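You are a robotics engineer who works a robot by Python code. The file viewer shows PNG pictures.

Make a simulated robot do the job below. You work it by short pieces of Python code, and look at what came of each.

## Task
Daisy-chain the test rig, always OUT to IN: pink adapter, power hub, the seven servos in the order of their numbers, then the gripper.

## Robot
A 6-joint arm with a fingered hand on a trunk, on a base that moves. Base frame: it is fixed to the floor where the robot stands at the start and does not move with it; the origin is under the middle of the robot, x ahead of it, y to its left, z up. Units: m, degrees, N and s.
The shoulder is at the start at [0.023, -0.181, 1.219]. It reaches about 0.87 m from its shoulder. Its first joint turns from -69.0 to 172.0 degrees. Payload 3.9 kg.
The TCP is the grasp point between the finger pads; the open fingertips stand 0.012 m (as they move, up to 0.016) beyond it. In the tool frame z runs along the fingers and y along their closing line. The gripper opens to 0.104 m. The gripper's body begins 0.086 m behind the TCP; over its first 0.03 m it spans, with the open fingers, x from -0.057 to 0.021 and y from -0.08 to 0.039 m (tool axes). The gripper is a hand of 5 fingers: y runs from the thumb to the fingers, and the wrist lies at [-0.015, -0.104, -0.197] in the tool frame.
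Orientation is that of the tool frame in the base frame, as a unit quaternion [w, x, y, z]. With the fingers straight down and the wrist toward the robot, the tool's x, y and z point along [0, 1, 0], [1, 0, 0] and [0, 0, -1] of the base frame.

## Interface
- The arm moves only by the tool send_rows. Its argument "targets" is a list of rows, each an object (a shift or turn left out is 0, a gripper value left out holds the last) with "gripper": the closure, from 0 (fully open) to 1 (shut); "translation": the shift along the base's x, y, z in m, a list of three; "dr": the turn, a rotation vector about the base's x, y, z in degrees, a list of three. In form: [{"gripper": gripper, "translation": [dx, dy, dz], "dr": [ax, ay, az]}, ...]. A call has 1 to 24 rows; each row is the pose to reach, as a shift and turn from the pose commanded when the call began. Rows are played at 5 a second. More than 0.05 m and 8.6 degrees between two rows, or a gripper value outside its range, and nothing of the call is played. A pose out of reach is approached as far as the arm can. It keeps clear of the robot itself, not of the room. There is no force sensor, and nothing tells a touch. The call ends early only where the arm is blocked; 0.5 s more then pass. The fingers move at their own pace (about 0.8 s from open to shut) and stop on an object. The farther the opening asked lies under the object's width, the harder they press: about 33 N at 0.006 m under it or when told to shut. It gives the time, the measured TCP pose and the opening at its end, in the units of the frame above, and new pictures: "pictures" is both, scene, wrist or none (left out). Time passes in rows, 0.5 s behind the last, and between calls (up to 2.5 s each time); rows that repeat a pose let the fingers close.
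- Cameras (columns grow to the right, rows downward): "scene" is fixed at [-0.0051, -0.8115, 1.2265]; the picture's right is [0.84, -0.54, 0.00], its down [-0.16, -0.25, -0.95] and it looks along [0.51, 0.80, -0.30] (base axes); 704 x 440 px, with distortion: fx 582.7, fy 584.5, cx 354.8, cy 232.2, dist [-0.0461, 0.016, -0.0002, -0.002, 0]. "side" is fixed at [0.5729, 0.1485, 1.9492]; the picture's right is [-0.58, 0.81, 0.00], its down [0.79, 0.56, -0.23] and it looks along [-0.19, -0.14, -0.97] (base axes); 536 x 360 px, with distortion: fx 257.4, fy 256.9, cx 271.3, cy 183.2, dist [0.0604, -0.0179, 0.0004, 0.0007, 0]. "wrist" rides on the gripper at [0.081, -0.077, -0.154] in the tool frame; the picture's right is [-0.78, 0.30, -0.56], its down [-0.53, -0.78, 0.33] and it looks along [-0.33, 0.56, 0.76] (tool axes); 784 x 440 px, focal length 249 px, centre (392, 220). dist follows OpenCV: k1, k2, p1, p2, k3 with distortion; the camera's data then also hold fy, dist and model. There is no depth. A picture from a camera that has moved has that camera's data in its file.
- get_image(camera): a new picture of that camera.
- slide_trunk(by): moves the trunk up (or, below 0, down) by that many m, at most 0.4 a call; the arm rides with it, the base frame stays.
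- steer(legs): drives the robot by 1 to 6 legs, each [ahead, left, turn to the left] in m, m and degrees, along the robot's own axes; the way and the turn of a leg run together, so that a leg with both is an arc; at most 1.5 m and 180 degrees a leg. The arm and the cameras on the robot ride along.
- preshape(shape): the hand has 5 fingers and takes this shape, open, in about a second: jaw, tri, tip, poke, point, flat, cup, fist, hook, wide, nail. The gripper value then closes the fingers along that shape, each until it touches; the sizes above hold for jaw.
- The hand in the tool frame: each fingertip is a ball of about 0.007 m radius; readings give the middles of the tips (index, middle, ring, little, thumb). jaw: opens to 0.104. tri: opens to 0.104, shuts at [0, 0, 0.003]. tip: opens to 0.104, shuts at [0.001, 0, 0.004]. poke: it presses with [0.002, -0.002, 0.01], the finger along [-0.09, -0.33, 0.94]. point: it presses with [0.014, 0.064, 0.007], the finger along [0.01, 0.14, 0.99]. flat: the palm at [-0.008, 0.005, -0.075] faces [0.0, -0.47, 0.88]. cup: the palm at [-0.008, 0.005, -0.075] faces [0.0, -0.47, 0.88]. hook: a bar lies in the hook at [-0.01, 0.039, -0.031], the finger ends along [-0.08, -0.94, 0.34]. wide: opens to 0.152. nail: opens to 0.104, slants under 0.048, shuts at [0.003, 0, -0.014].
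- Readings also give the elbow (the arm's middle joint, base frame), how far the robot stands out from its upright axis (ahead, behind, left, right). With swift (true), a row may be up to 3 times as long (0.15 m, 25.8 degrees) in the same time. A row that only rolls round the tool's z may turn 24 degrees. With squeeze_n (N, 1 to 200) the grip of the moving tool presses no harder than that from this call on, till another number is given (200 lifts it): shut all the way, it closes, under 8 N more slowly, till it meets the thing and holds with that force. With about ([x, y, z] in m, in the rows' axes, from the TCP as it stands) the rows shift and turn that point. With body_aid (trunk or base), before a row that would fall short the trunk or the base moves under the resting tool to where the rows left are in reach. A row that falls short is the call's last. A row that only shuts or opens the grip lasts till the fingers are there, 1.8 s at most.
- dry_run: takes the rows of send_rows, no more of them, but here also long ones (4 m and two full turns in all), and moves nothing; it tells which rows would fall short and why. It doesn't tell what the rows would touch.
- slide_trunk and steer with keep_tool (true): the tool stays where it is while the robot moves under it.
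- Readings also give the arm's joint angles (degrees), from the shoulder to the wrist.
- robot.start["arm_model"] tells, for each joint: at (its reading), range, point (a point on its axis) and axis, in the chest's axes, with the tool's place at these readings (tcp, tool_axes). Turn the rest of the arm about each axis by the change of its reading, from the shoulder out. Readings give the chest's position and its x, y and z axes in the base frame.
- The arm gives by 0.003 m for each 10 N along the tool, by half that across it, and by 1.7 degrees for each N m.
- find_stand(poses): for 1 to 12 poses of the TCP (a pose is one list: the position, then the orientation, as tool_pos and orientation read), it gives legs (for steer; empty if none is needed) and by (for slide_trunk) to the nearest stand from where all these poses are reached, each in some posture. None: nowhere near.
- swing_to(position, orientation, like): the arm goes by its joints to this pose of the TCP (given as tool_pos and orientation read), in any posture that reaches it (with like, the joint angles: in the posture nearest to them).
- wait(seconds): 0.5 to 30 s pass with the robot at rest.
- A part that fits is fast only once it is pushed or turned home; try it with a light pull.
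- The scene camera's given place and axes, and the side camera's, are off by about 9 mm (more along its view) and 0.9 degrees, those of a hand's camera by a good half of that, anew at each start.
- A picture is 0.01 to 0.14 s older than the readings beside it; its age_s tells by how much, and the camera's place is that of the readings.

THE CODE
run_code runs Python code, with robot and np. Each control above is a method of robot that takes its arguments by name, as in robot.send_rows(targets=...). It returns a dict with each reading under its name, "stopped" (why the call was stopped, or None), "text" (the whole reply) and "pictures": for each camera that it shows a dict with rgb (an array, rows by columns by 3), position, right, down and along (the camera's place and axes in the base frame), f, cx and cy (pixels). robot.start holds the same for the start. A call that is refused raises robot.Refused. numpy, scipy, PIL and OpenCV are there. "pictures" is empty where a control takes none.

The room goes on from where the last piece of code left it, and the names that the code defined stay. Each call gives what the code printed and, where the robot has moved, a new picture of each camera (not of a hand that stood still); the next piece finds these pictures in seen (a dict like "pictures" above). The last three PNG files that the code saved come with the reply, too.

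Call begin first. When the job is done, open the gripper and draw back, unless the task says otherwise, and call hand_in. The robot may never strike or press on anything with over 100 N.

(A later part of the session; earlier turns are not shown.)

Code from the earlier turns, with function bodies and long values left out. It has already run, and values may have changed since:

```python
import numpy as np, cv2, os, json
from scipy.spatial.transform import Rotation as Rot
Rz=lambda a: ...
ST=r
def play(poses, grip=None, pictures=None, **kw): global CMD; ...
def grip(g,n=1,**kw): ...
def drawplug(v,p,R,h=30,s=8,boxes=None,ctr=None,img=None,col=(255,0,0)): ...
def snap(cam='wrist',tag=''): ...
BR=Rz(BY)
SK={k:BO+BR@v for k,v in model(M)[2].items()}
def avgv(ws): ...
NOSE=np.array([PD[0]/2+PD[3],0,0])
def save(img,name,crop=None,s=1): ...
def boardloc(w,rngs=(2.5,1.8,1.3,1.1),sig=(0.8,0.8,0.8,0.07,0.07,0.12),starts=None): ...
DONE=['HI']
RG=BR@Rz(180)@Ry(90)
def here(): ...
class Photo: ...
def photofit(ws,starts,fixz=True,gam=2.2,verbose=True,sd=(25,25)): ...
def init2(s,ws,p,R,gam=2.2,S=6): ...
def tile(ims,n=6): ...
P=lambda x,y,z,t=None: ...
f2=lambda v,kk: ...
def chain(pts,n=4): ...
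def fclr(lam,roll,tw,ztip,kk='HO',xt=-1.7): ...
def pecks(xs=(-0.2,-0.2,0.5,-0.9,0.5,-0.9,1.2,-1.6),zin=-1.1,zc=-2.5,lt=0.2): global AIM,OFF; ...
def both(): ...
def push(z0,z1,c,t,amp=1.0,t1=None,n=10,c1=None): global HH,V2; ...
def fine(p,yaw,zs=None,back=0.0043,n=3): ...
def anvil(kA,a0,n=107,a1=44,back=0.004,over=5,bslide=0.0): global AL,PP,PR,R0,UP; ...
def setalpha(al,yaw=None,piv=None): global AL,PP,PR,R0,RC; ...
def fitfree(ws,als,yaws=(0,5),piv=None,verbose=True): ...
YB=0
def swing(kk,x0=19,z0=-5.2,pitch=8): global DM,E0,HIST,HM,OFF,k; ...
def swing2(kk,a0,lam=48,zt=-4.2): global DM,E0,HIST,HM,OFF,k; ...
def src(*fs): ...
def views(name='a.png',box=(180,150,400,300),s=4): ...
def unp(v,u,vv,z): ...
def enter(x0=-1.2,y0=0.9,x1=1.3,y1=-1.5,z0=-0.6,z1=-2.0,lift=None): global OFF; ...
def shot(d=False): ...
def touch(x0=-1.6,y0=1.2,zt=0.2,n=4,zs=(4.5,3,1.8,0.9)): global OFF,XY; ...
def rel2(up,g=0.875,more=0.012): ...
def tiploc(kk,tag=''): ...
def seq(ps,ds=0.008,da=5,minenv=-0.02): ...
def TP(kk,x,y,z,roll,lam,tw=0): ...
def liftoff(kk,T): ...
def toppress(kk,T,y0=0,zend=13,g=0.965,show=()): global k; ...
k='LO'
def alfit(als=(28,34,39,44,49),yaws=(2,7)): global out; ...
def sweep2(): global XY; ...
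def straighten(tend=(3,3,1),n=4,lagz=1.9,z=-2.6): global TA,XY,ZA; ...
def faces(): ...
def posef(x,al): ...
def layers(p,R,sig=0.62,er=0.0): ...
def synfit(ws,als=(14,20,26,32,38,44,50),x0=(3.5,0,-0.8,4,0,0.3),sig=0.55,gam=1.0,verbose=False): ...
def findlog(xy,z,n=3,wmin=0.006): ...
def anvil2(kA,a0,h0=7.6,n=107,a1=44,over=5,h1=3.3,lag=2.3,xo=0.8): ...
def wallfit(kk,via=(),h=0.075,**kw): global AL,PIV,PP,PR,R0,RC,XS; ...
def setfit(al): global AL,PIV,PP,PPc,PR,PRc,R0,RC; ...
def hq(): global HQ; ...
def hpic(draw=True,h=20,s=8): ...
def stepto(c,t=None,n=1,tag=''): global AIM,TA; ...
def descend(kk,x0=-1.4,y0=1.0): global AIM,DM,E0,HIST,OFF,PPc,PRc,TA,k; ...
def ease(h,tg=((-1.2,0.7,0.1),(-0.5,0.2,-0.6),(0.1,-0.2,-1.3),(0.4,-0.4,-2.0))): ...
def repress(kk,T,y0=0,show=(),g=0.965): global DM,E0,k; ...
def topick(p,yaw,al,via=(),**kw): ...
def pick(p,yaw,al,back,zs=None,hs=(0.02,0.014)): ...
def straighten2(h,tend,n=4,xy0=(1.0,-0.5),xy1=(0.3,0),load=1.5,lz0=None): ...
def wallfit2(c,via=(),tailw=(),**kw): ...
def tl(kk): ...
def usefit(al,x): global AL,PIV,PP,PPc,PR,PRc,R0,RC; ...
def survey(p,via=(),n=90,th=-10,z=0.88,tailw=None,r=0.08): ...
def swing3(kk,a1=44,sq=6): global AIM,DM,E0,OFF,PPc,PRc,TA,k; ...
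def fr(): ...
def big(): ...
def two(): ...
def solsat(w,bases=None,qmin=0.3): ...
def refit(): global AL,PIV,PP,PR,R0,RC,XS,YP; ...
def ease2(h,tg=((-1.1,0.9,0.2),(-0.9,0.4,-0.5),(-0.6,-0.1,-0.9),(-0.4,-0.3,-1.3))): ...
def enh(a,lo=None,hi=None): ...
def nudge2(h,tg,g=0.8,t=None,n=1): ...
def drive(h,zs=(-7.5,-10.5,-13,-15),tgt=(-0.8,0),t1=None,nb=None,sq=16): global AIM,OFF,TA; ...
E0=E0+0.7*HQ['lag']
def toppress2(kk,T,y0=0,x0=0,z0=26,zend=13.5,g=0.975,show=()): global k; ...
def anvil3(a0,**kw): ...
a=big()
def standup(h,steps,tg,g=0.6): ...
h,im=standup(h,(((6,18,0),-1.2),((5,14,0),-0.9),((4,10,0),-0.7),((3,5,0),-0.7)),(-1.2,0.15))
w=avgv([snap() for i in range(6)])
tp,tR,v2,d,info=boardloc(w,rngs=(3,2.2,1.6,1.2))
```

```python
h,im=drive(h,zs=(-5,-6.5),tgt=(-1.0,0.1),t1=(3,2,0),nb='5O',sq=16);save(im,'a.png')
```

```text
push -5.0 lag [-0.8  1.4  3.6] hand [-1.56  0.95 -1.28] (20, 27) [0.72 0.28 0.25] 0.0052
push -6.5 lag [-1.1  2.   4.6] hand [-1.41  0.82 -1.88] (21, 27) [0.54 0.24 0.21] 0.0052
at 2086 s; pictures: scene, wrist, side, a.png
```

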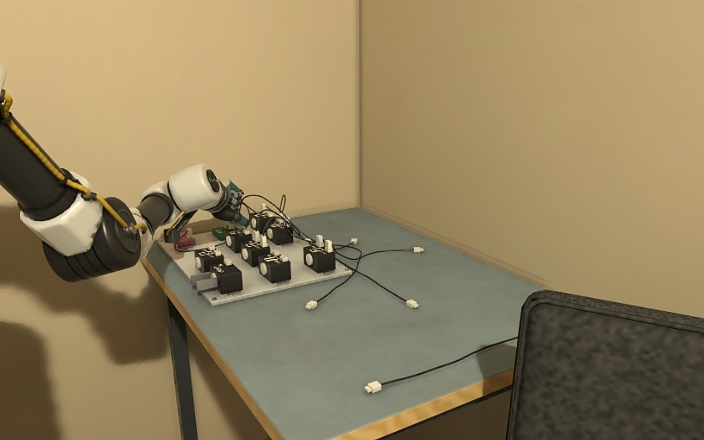

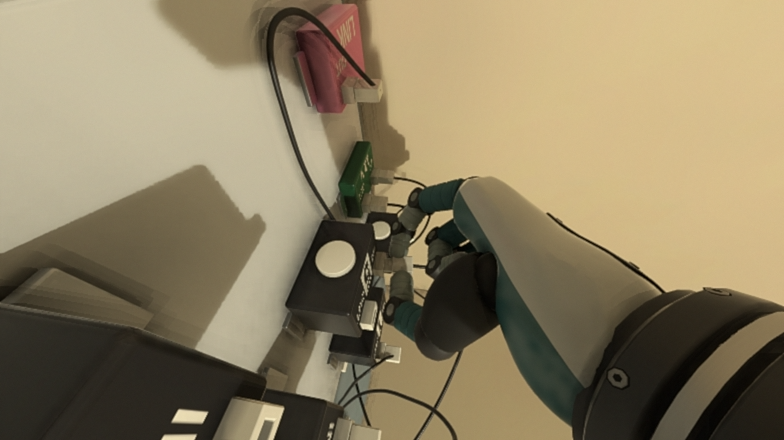

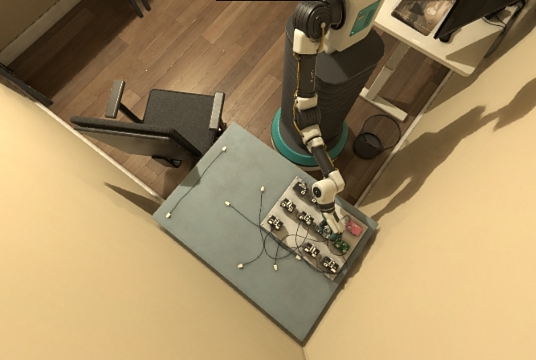

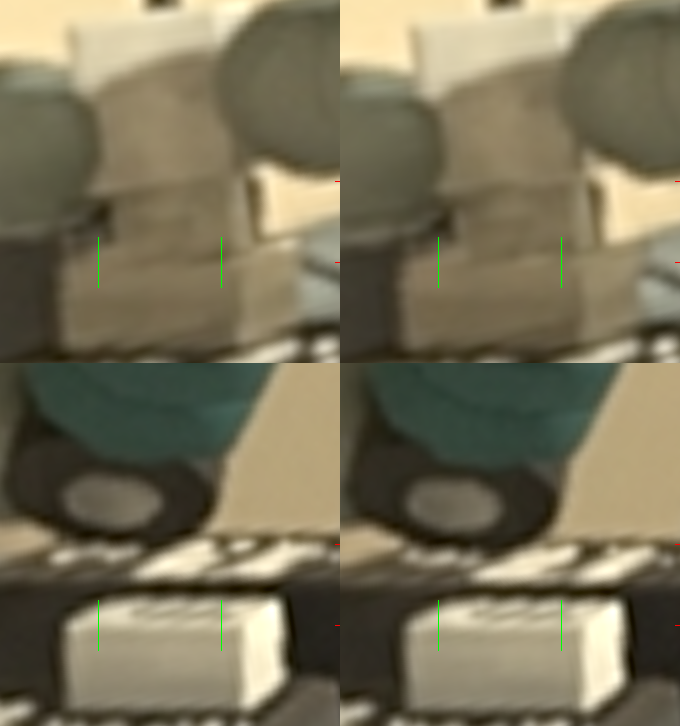

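```python
r,v2=tiploc(k);print(np.round(np.array(ST['fingertips']),4))
w=avgv([snap() for i in range(4)]);a=cv2.resize(w['rgb'][160:360,330:530].astype(np.uint8),None,fx=3.36,fy=3.36,interpolation=cv2.INTER_CUBIC)
h=stepto(AIM+[0,0.8,3.2],n=2);grip(1.0,2,squeeze_n=9);r,v2=tiploc(k);print(np.round(np.array(ST['fingertips'])[[0,4]],4));hq()
save(np.hstack([a,enh(hpic(False,28,12))]),'a.png')
```

```text
lag [-1.1  2.   4.6] hand [-1.4   0.83 -1.88] (20, 27) [0.54 0.24 0.21] 0.0052
  tips [[-3.7, 10.6, 7.4], [0.2, -10.0, 13.5]]
[[ 0.0098  0.0091 -0.0129]
 [-0.0088 -0.0025 -0.0583]
 [-0.0259 -0.0056 -0.0643]
 [-0.037  -0.0067 -0.0713]
 [ 0.0011 -0.0106 -0.0164]]
 aim [-0.3 -0.3 -3.3] hand [-1.21  0.88 -1.93] lag [-0.9  1.3  1.3] 22 0.0052
 lag [-1.3  0.4 -0.1] hand [-1.66 -0.   -3.23] (20, 26) [0.49 0.2  0.21] 0.0055
  tips [[0.1, 9.5, 11.5], [0.8, -12.2, 11.7]]
[[ 0.0031  0.0093 -0.0134]
 [ 0.001  -0.0122 -0.0158]]
at 2087 s; pictures: scene, wrist, side, a.png
```

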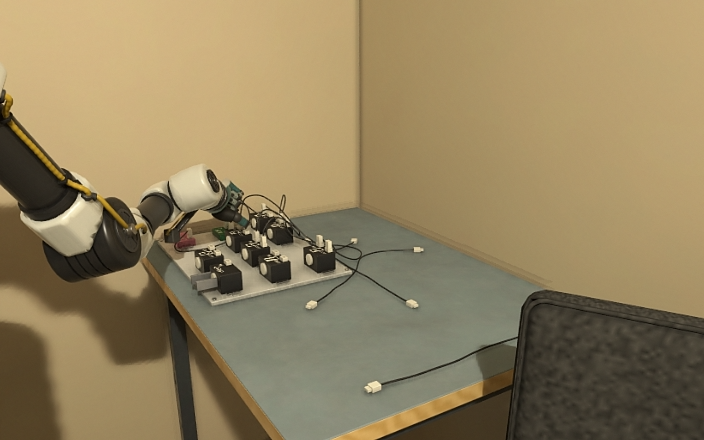

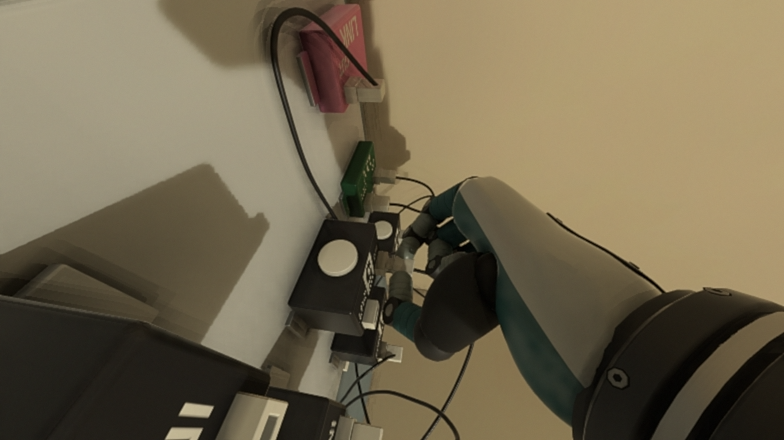

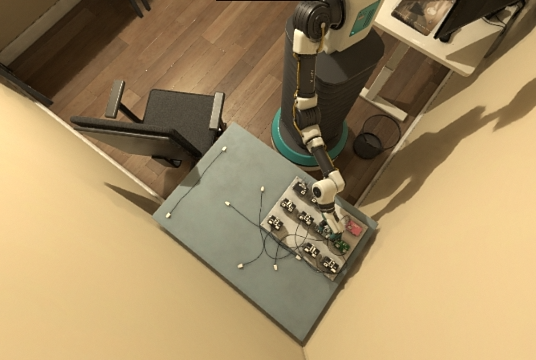

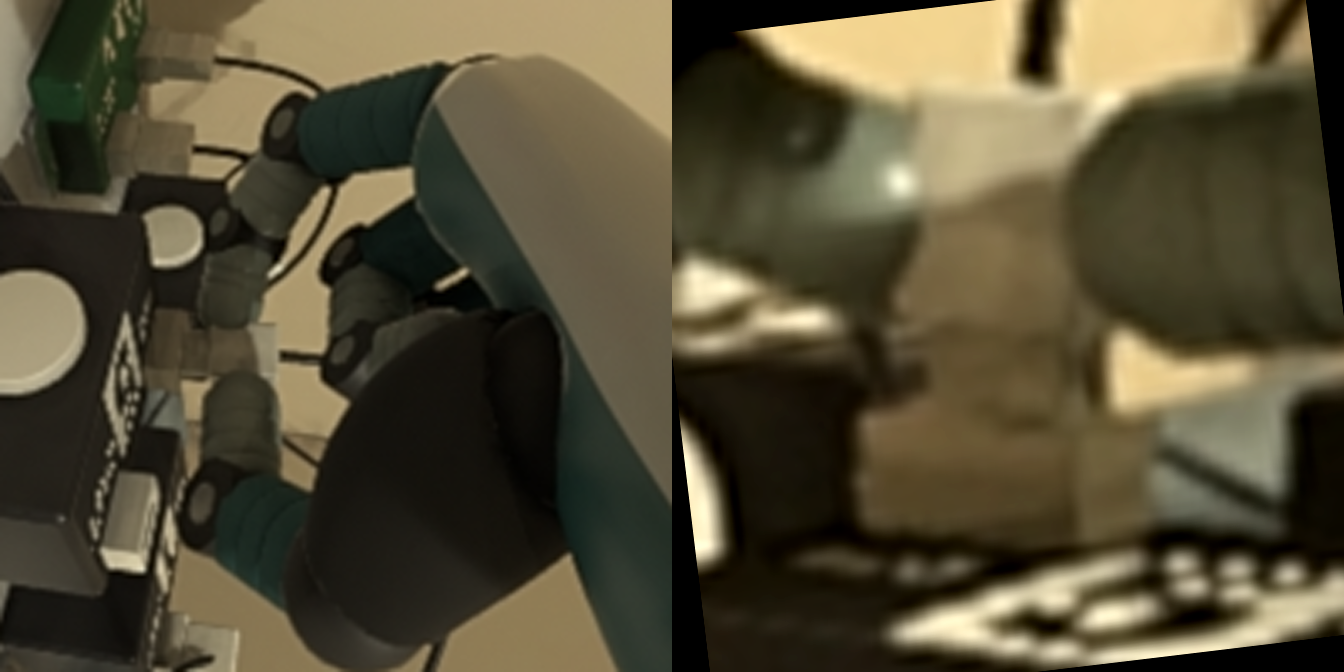

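```python
h=hq();h,im=drive(h,zs=(-5.5,-7.5),tgt=(-1.6,0.2),t1=(3,2,0),nb='5O',sq=10);save(im,'a.png');r,v2=tiploc(k)
```

```text
push -5.5 lag [-0.8  0.6  1.7] hand [-1.1   0.45 -3.71] (21, 27) [0.53 0.2  0.21] 0.0056
push -7.5 lag [-0.3  1.   3.5] hand [-1.03  0.6  -3.96] (19, 24) [0.63 0.23 0.24] 0.0055
 lag [-0.3  1.   3.5] hand [-1.01  0.61 -3.96] (19, 24) [0.64 0.23 0.24] 0.0055
  tips [[-0.5, 9.5, 9.3], [2.3, -11.4, 10.9]]
at 2092 s; pictures: scene, wrist, side, a.png
```

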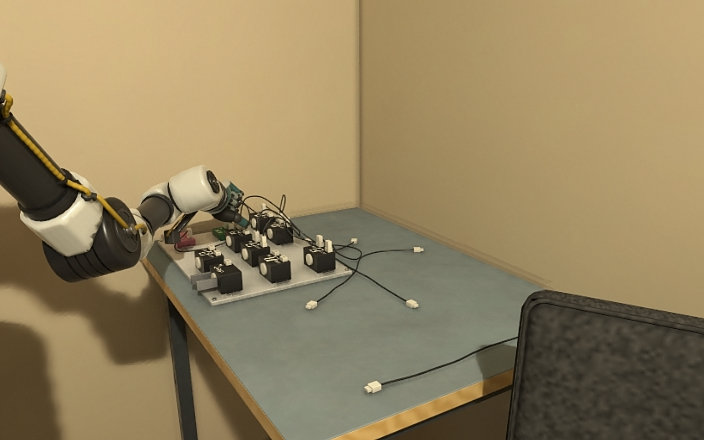

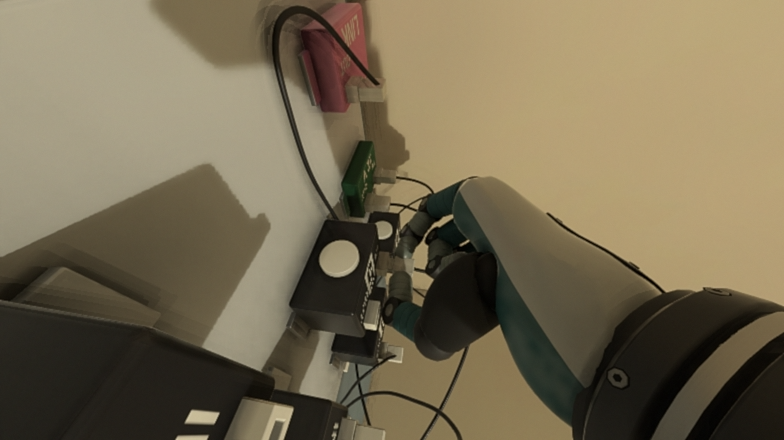

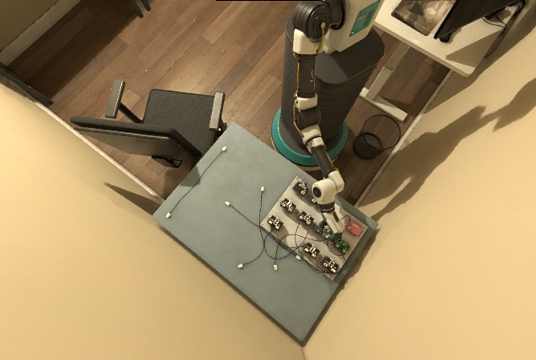

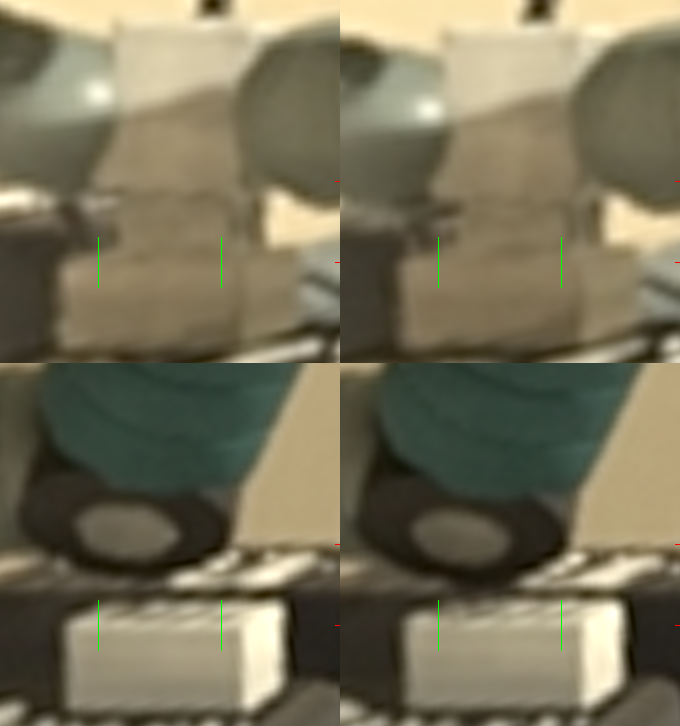

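```python
h=stepto(np.r_[AIM[:2]+[0,0.4],-4.3],n=2);grip(1.0,3,squeeze_n=1.5)
h=stepto(AIM+[-0.6,0.3,2.5],(3,4,0),n=3);a=f2(HQ['v'],k)[:,40:380]
h=stepto(AIM+[0,0,2.5],(3,4,0),n=3);b=f2(HQ['v'],k)[:,40:380];r,v2=tiploc(k);save(np.hstack([a,b]),'a.png')
```

```text
aim [-0.7  0.  -4.3] hand [-0.83  0.52 -3.81] lag [-0.1  0.5  0.4] 20 0.0054
 aim [-1.3  0.3 -1.8] hand [-2.76  0.44 -3.16] lag [-1.4  0.1 -1.4] 21 0.0062
 aim [-1.3  0.3  0.7] hand [-2.02  0.51 -1.29] lag [-0.7  0.2 -2.1] 20 0.0062
 lag [-0.5  0.2 -2.1] hand [-1.88  0.55 -1.32] (21, 27) [0.45 0.17 0.19] 0.0062
  tips [[-0.5, 10.8, 12.6], [1.6, -13.5, 11.1]]
at 2096 s; pictures: scene, wrist, side, a.png
```

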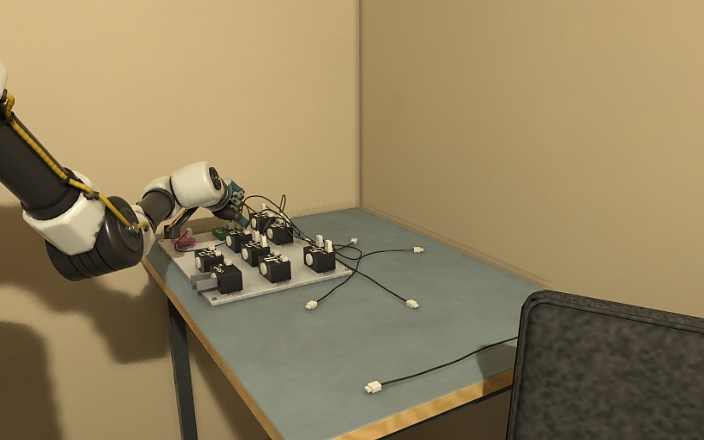

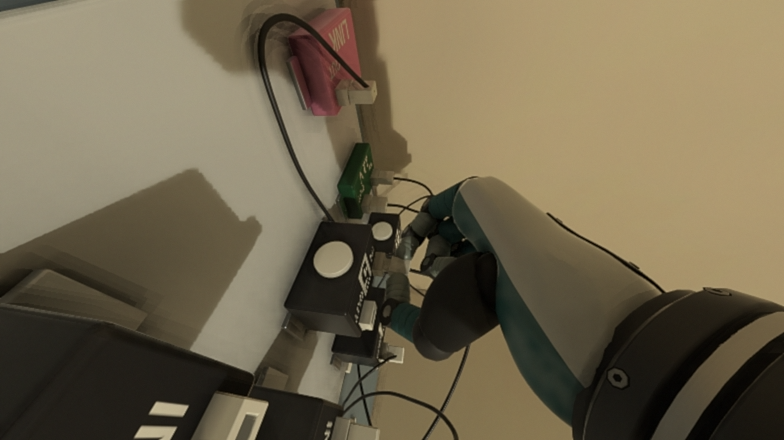

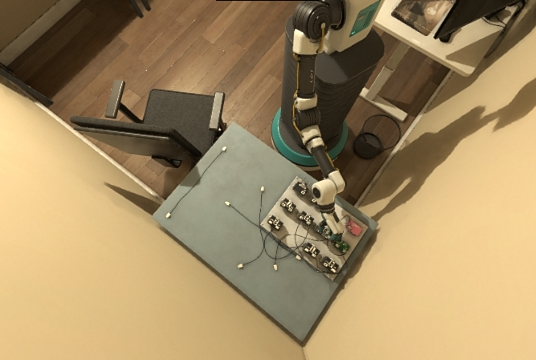

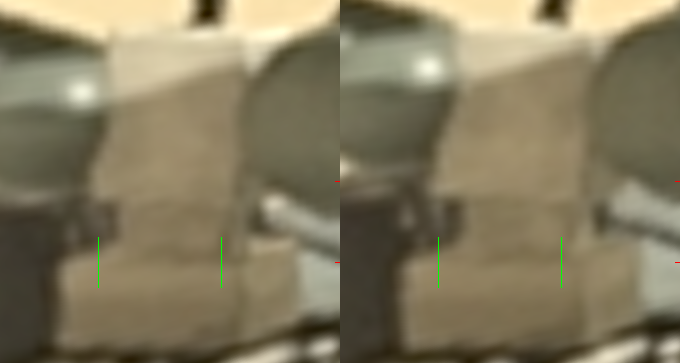

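```python
rel2(0.0,g=0.87,more=0.016);h=hq();a=f2(HQ['v'],k)
T=(2,38,0);seq([TP(k,-0.5,0,28,*T)],ds=0.004,da=3);hq();print(HQ['lag'],HQ['info']);E0=E0+0.7*HQ['lag'];save(np.hstack([a,f2(HQ['v'],k)]),'a.png');save(hpic(False,40,9),'b.png')
```

```text
[-0.735   1.4515 -0.524 ] (35, 50, array([0.17, 0.1 , 0.17, 0.07, 0.07, 0.08]))
at 2101 s; pictures: scene, wrist, side, a.png, b.png
```

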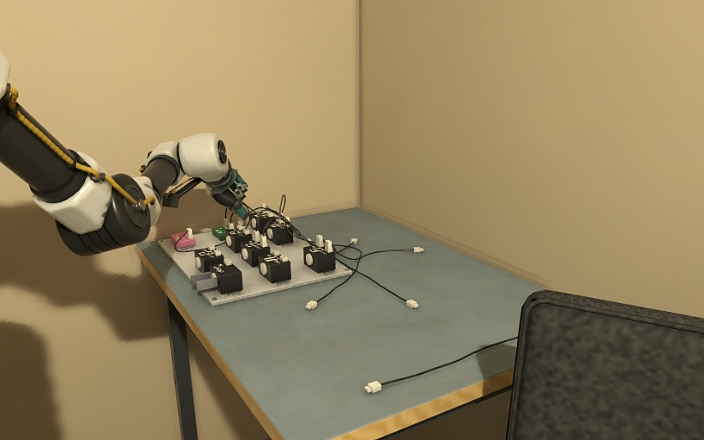

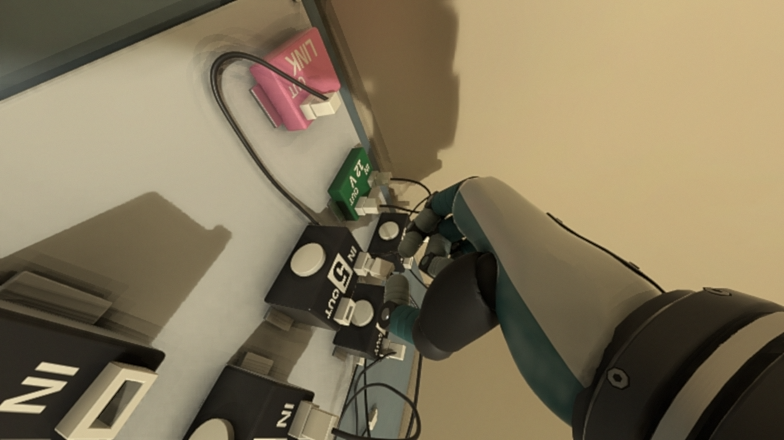

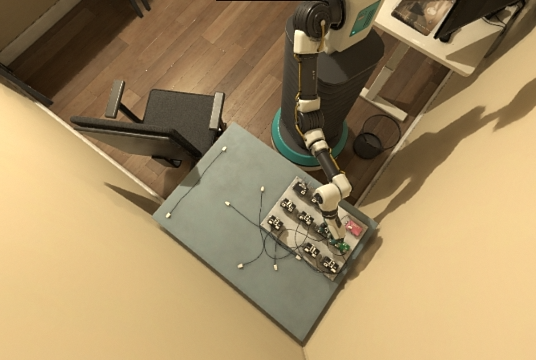

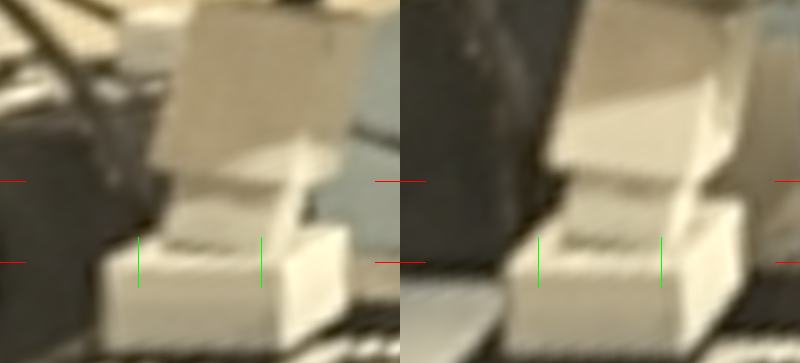

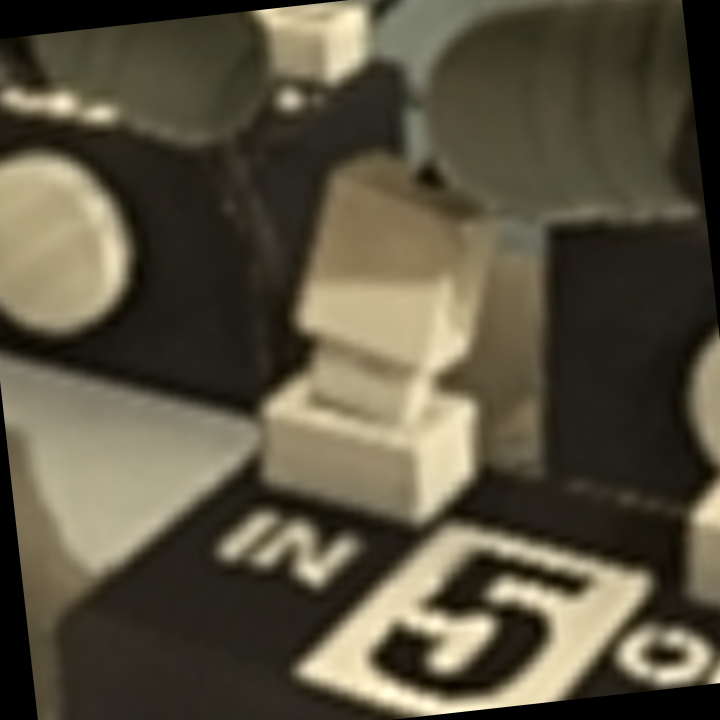

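```python
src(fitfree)
w=avgv([snap() for i in range(6)]);tp,tR,v2,d,info=boardloc(w,rngs=(3,2.2,1.6,1.2));HQ['v']=v2;HQ['tp']=tp;HQ['tR']=tR
def plugat(x,y,z,t):
    R=Rot.from_rotvec(BR@np.array([t[0],t[1],0.]),degrees=True).as_matrix()@Rz(t[2])@Rz(YB)@RG
    return SK[k]+BR@np.array([x,y,z])/1000-R@NOSE,R
ims=[]
for c_,t_ in (((0,0,-0.3),(5,12,0)),((0,0,-0.3),(5,17,0)),((0,0,-0.3),(3,20,0))):
    ims.append(drawplug(v2,*plugat(*c_,t_),h=26,s=9,ctr=SK[k]+[0,0,0.008]))
save(np.hstack(ims),'a.png')
```

```text
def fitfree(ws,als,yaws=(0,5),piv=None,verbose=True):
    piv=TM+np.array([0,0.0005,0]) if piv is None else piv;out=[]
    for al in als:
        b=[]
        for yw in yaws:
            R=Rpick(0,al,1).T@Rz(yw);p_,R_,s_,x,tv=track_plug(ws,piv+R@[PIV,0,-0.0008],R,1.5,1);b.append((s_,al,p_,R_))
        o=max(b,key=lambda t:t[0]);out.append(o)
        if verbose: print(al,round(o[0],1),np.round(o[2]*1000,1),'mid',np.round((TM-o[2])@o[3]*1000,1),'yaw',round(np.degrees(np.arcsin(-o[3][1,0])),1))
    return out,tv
at 2101 s; pictures: a.png
```

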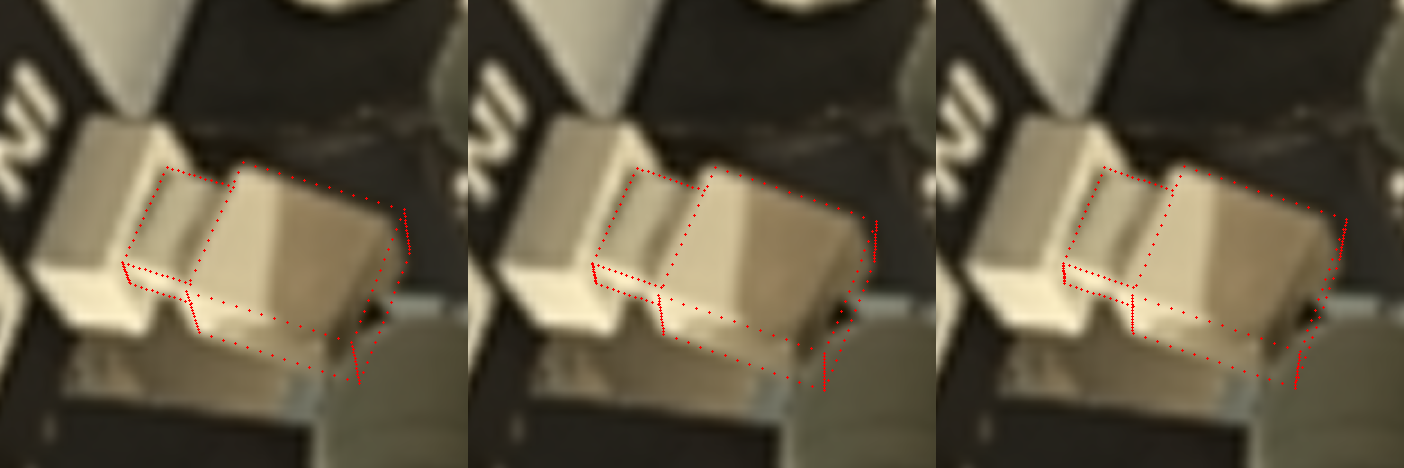

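```python
grip(0.84,2);T=(4,38,0);ims=[]
play([TP(k,2.8,-0.8,z,*T) for z in (28,25,22,19,17,15.5,15.5)]);r,v2=tiploc(k);ims.append(f2(v2,k))
m=r.mean(0);c=np.array([2.8,-0.8,15.5])+0.8*(np.array([3.2,-1.5,15.3])-m);print(m,c)
play([TP(k,*c,*T)]*2);grip(1.0,5,squeeze_n=3);r,v2=tiploc(k);ims.append(f2(v2,k));save(np.hstack(ims),'a.png')
```

```text
lag [ 0.8 -0.5 -0.4] hand [-0.32 -2.44  1.42] (32, 42) [0.21 0.12 0.19] 0.0153
  tips [[4.4, 13.2, 15.7], [4.9, -17.8, 14.2]]
[ 4.6556 -2.3056 14.9625] [ 1.6355 -0.1555 15.77  ]
 lag [-0.2 -0.4  0.3] hand [-2.46 -1.68  2.34] (31, 42) [0.22 0.12 0.2 ] 0.0089
  tips [[2.3, 10.8, 15.8], [2.3, -13.9, 16.8]]
at 2106 s; pictures: scene, wrist, side, a.png
```

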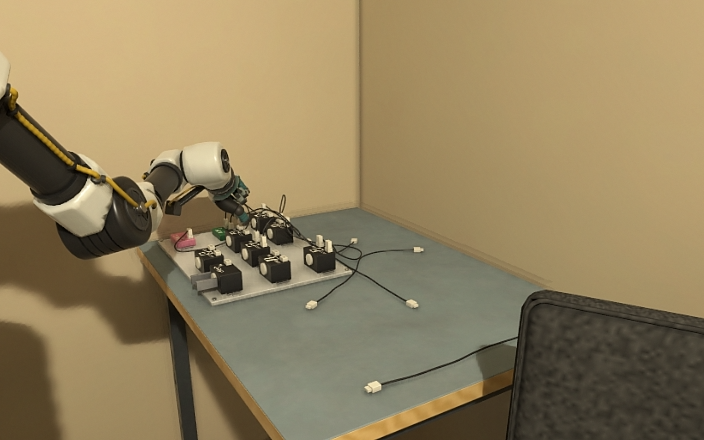

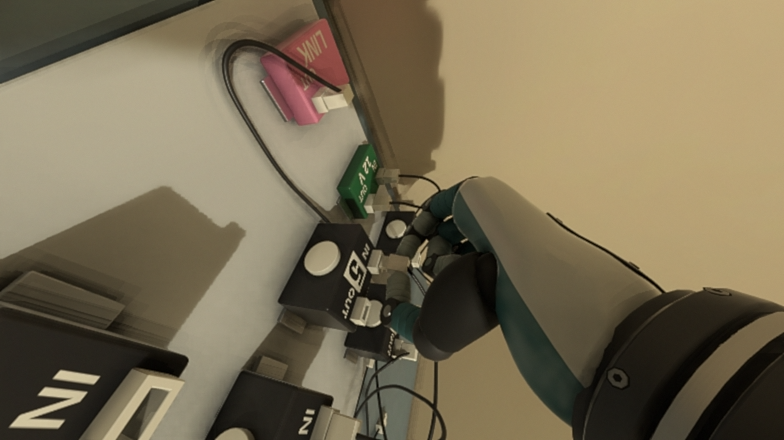

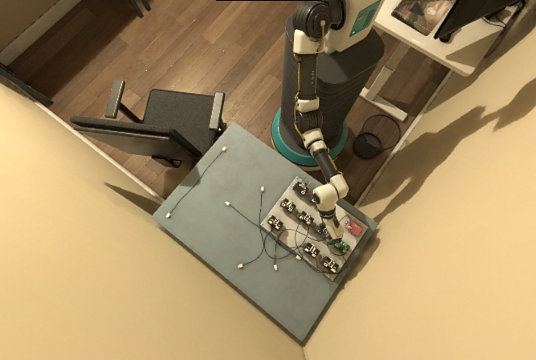

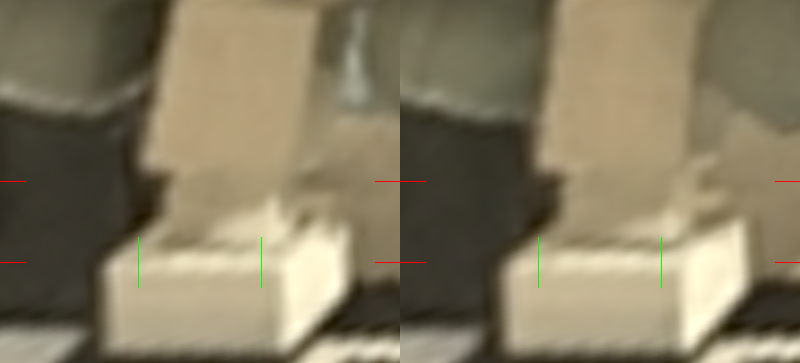

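```python
ims=[];grip(1.0,2,squeeze_n=5)
for d,t_ in (((-0.3,0.2,-1.6),(4,38,0)),((-0.9,0.3,-1.0),(3.5,40,0)),((-0.9,0.3,-1.0),(3,42,0))):
    c=c+d;T=t_;play([TP(k,*c,*T)]*2);r,v2=tiploc(k);ims.append(f2(v2,k))
save(np.hstack(ims),'a.png')
```

```text
lag [ 0.4 -0.3  0.8] hand [-2.22 -1.36  1.26] (31, 42) [0.24 0.12 0.21] 0.0074
  tips [[2.6, 10.4, 15.1], [3.3, -11.9, 14.5]]
 lag [-0.3 -0.5  1.2] hand [-3.32 -1.3   0.61] (24, 34) [0.28 0.12 0.23] 0.0075
  tips [[0.7, 10.4, 14.7], [1.3, -12.0, 14.2]]
 lag [-0.2 -0.4  1.9] hand [-3.58 -1.16  0.22] (24, 33) [0.28 0.13 0.21] 0.0075
  tips [[0.0, 10.7, 14.3], [0.6, -11.6, 14.1]]
at 2108 s; pictures: scene, wrist, side, a.png
```

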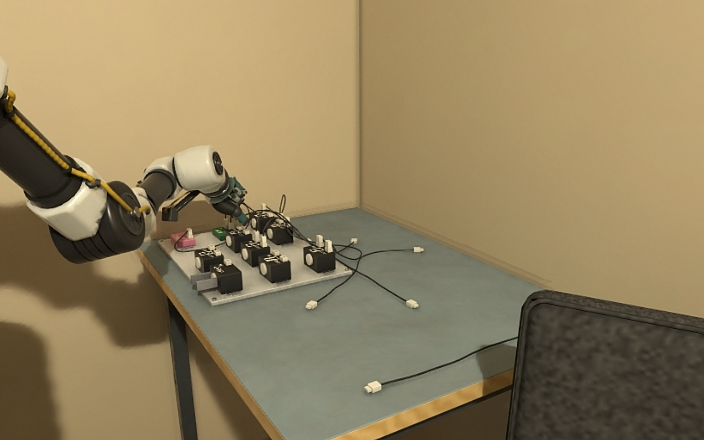

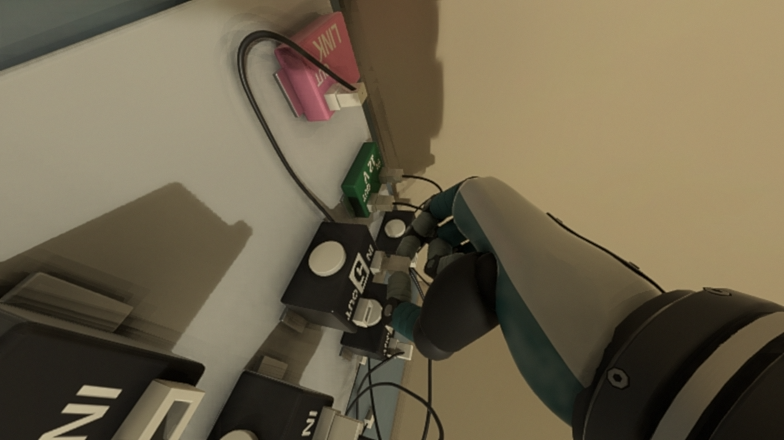

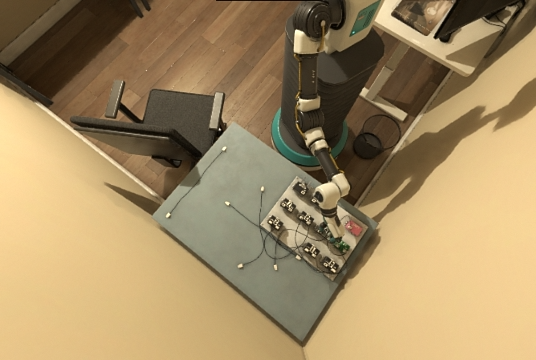

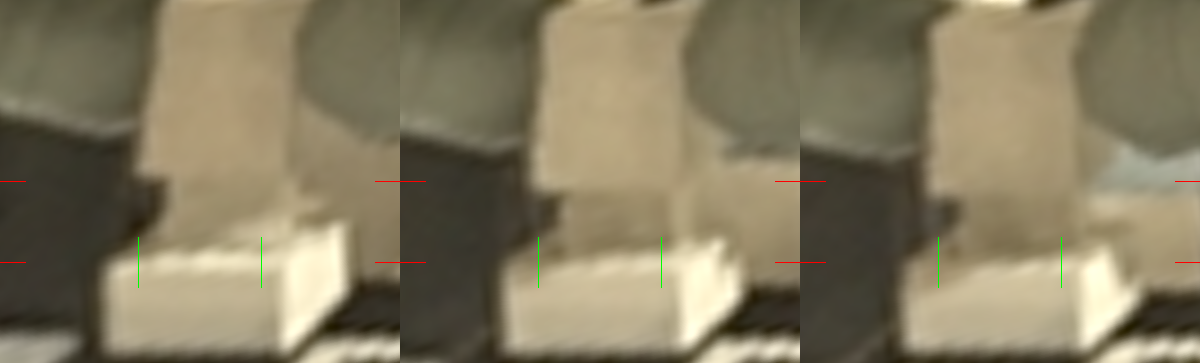

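```python
def tpush(c,dz,T,amp=1.0,d=(0,0)):
    play([TP(k,c[0]+d[0]*s+amp*np.sin(4*np.pi*s),c[1]+d[1]*s+0.5*amp*np.sin(2*np.pi*s),c[2]+dz*s,*T) for s in np.linspace(0,1,11)[1:]]);r,v2=tiploc(k);return c+[d[0],d[1],dz],f2(v2,k)
grip(1.0,2,squeeze_n=12);ims=[]
for dz in (-2.5,-2.5,-2.5): c,a=tpush(c,dz,T);ims.append(a)
save(np.hstack(ims),'a.png')
```

```text
lag [ 0.6 -0.5  3.4] hand [-2.82 -1.19 -0.84] (22, 31) [0.33 0.14 0.23] 0.0076
  tips [[0.4, 10.2, 12.5], [0.5, -12.9, 13.9]]
 lag [ 0.5 -0.   4.4] hand [-2.88 -0.73 -2.35] (21, 30) [0.33 0.14 0.24] 0.0077
  tips [[0.3, 10.6, 11.0], [0.6, -11.3, 12.0]]
 lag [ 0.9 -0.1  6.1] hand [-2.54 -0.78 -3.2 ] (17, 24) [0.31 0.15 0.23] 0.0084
  tips [[1.8, 10.3, 10.6], [-0.0, -11.4, 10.9]]
at 2116 s; pictures: scene, wrist, side, a.png
```

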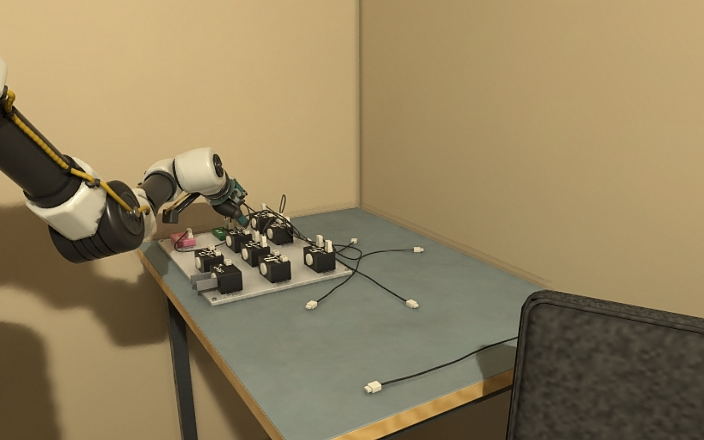

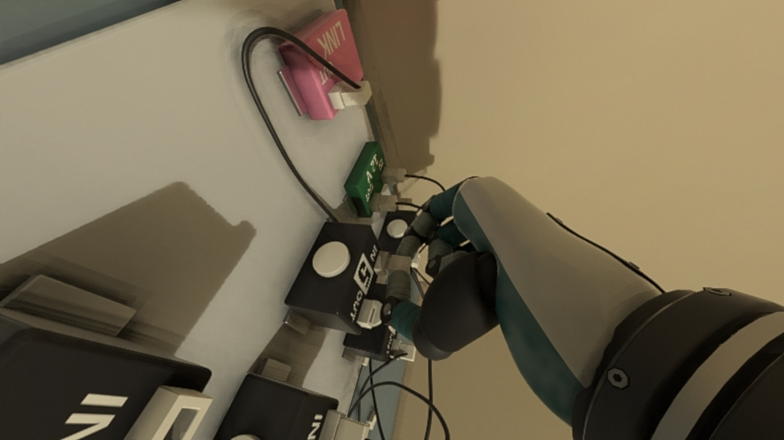

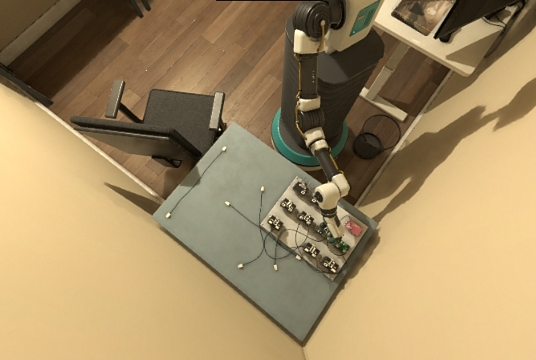

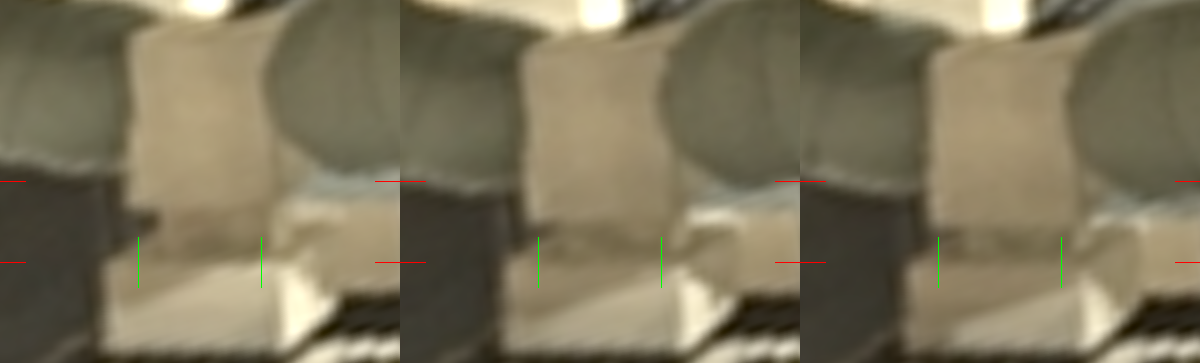

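```python
rel2(0.0055,g=0.87,more=0.013);h=hq();a=f2(HQ['v'],k)
T=(2,40,0);seq([TP(k,-0.8,0.3,26,*T)],ds=0.004,da=3);hq();print(HQ['lag'],HQ['info']);E0=E0+0.7*HQ['lag'];b=f2(HQ['v'],k);save(np.hstack([a,b]),'a.png')
```

```text
[-0.818  -0.6794  0.1856] (37, 50, array([0.17, 0.1 , 0.18, 0.07, 0.07, 0.1 ]))
at 2119 s; pictures: scene, wrist, side, a.png
```

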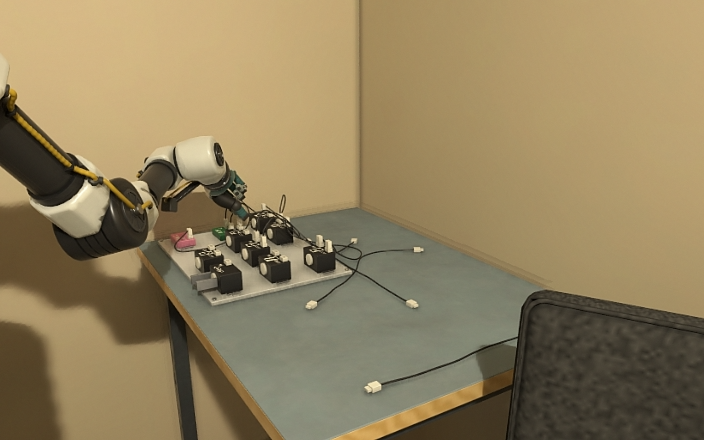

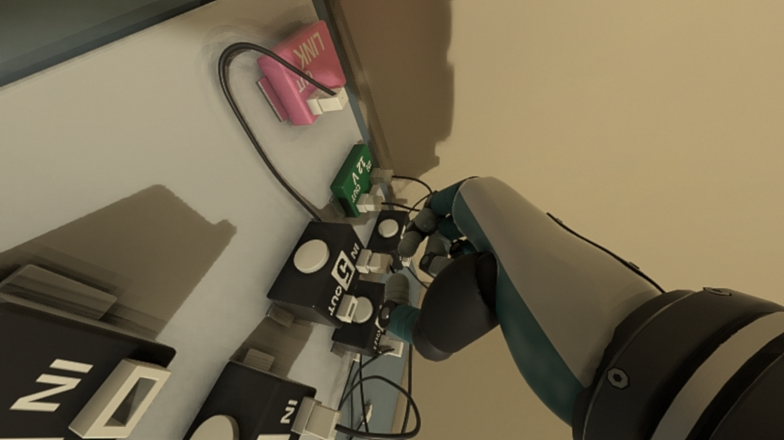

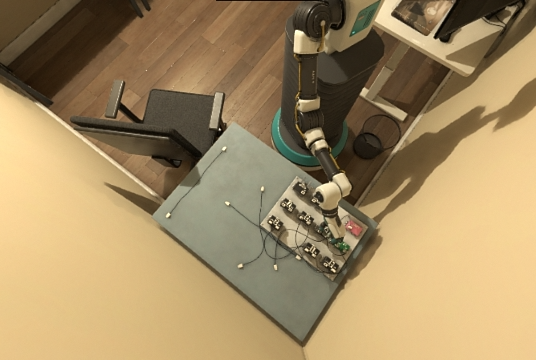

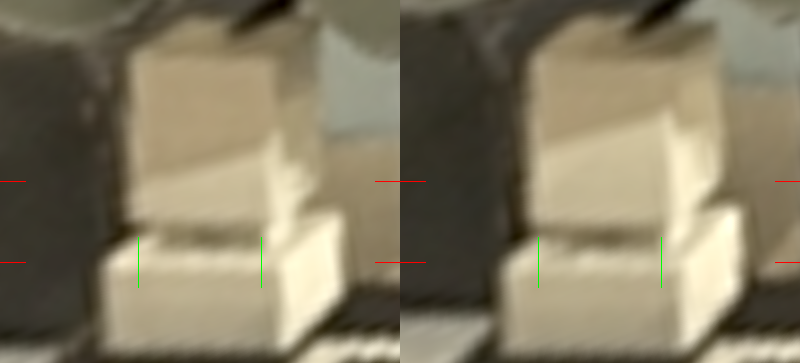

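```python
im=toppress2('5I',T,y0=0,z0=24.5,g=0.975,show=('5O',));save(im,'a.png')
```

```text
lag [ 1.6  0.7 11.4] hand [-2.63 -0.69 10.94] (40, 52) [0.19 0.11 0.17] 0.0043
  tips [[1.4, 8.4, 22.9], [1.7, -8.8, 26.0]]
 lag [-0.1 -0.   0.6] hand [-24.01  -1.65  16.78] (31, 42) [0.27 0.1  0.19] 0.0096
at 2130 s; pictures: scene, wrist, side, a.png
```

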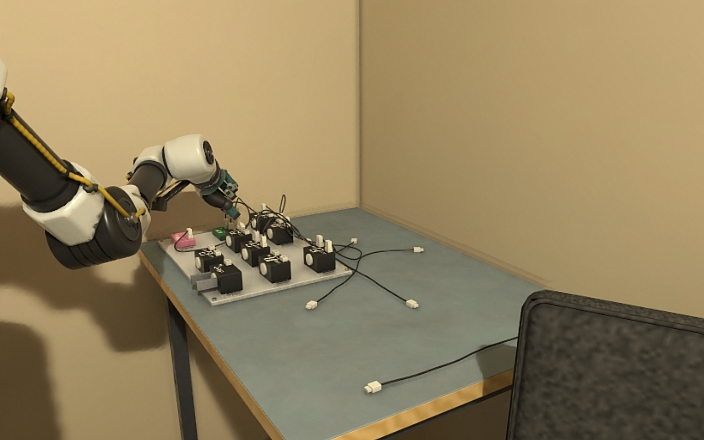

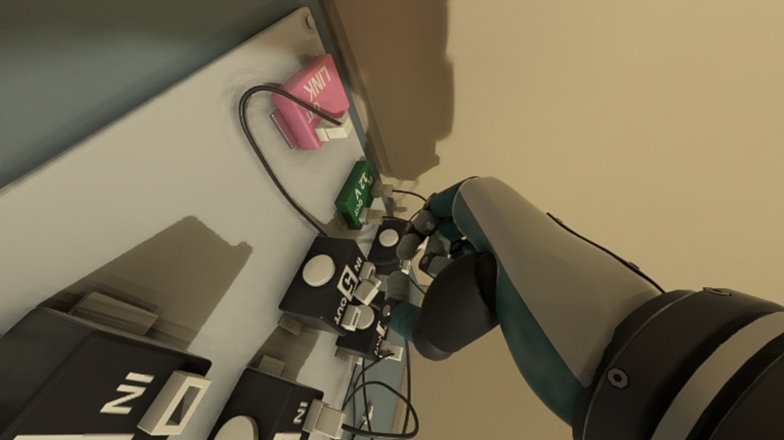

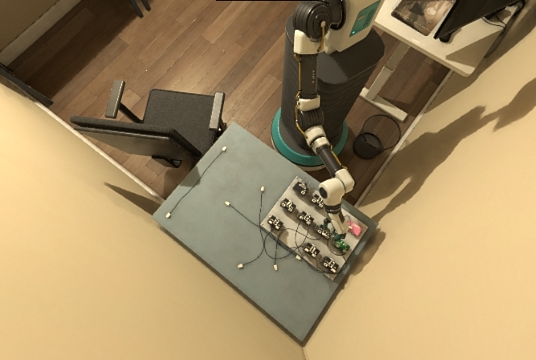

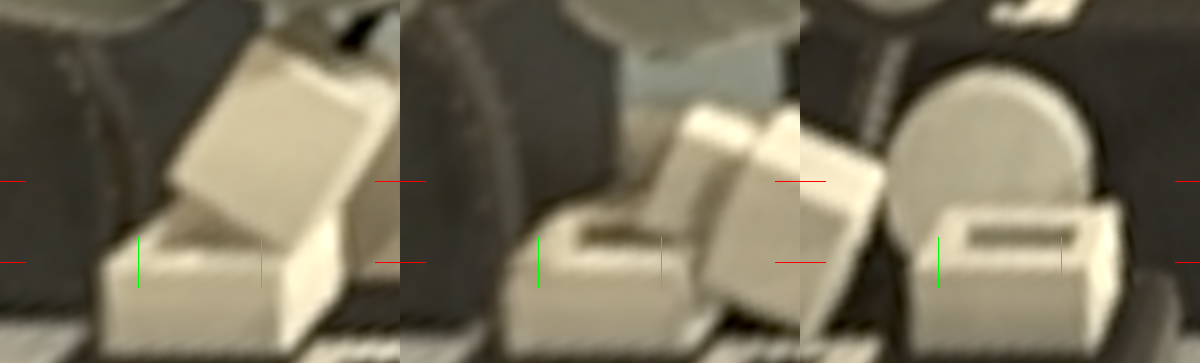

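```python
DONE.remove('5I')
w=avgv([snap() for i in range(6)]);tp,tR,v2,d,info=boardloc(w,rngs=(3,2.2,1.6,1.2));HQ['v']=v2;HQ['tp']=tp;HQ['tR']=tR
save(enh(hpic(False,60,8)),'a.png')
a=robot.get_image(camera='scene')['pictures']['scene']['rgb'];save(cv2.resize(a[180:280,200:340],None,fx=9,fy=9,interpolation=cv2.INTER_CUBIC),'b.png')
```

```text
at 2130 s; pictures: a.png, b.png
```

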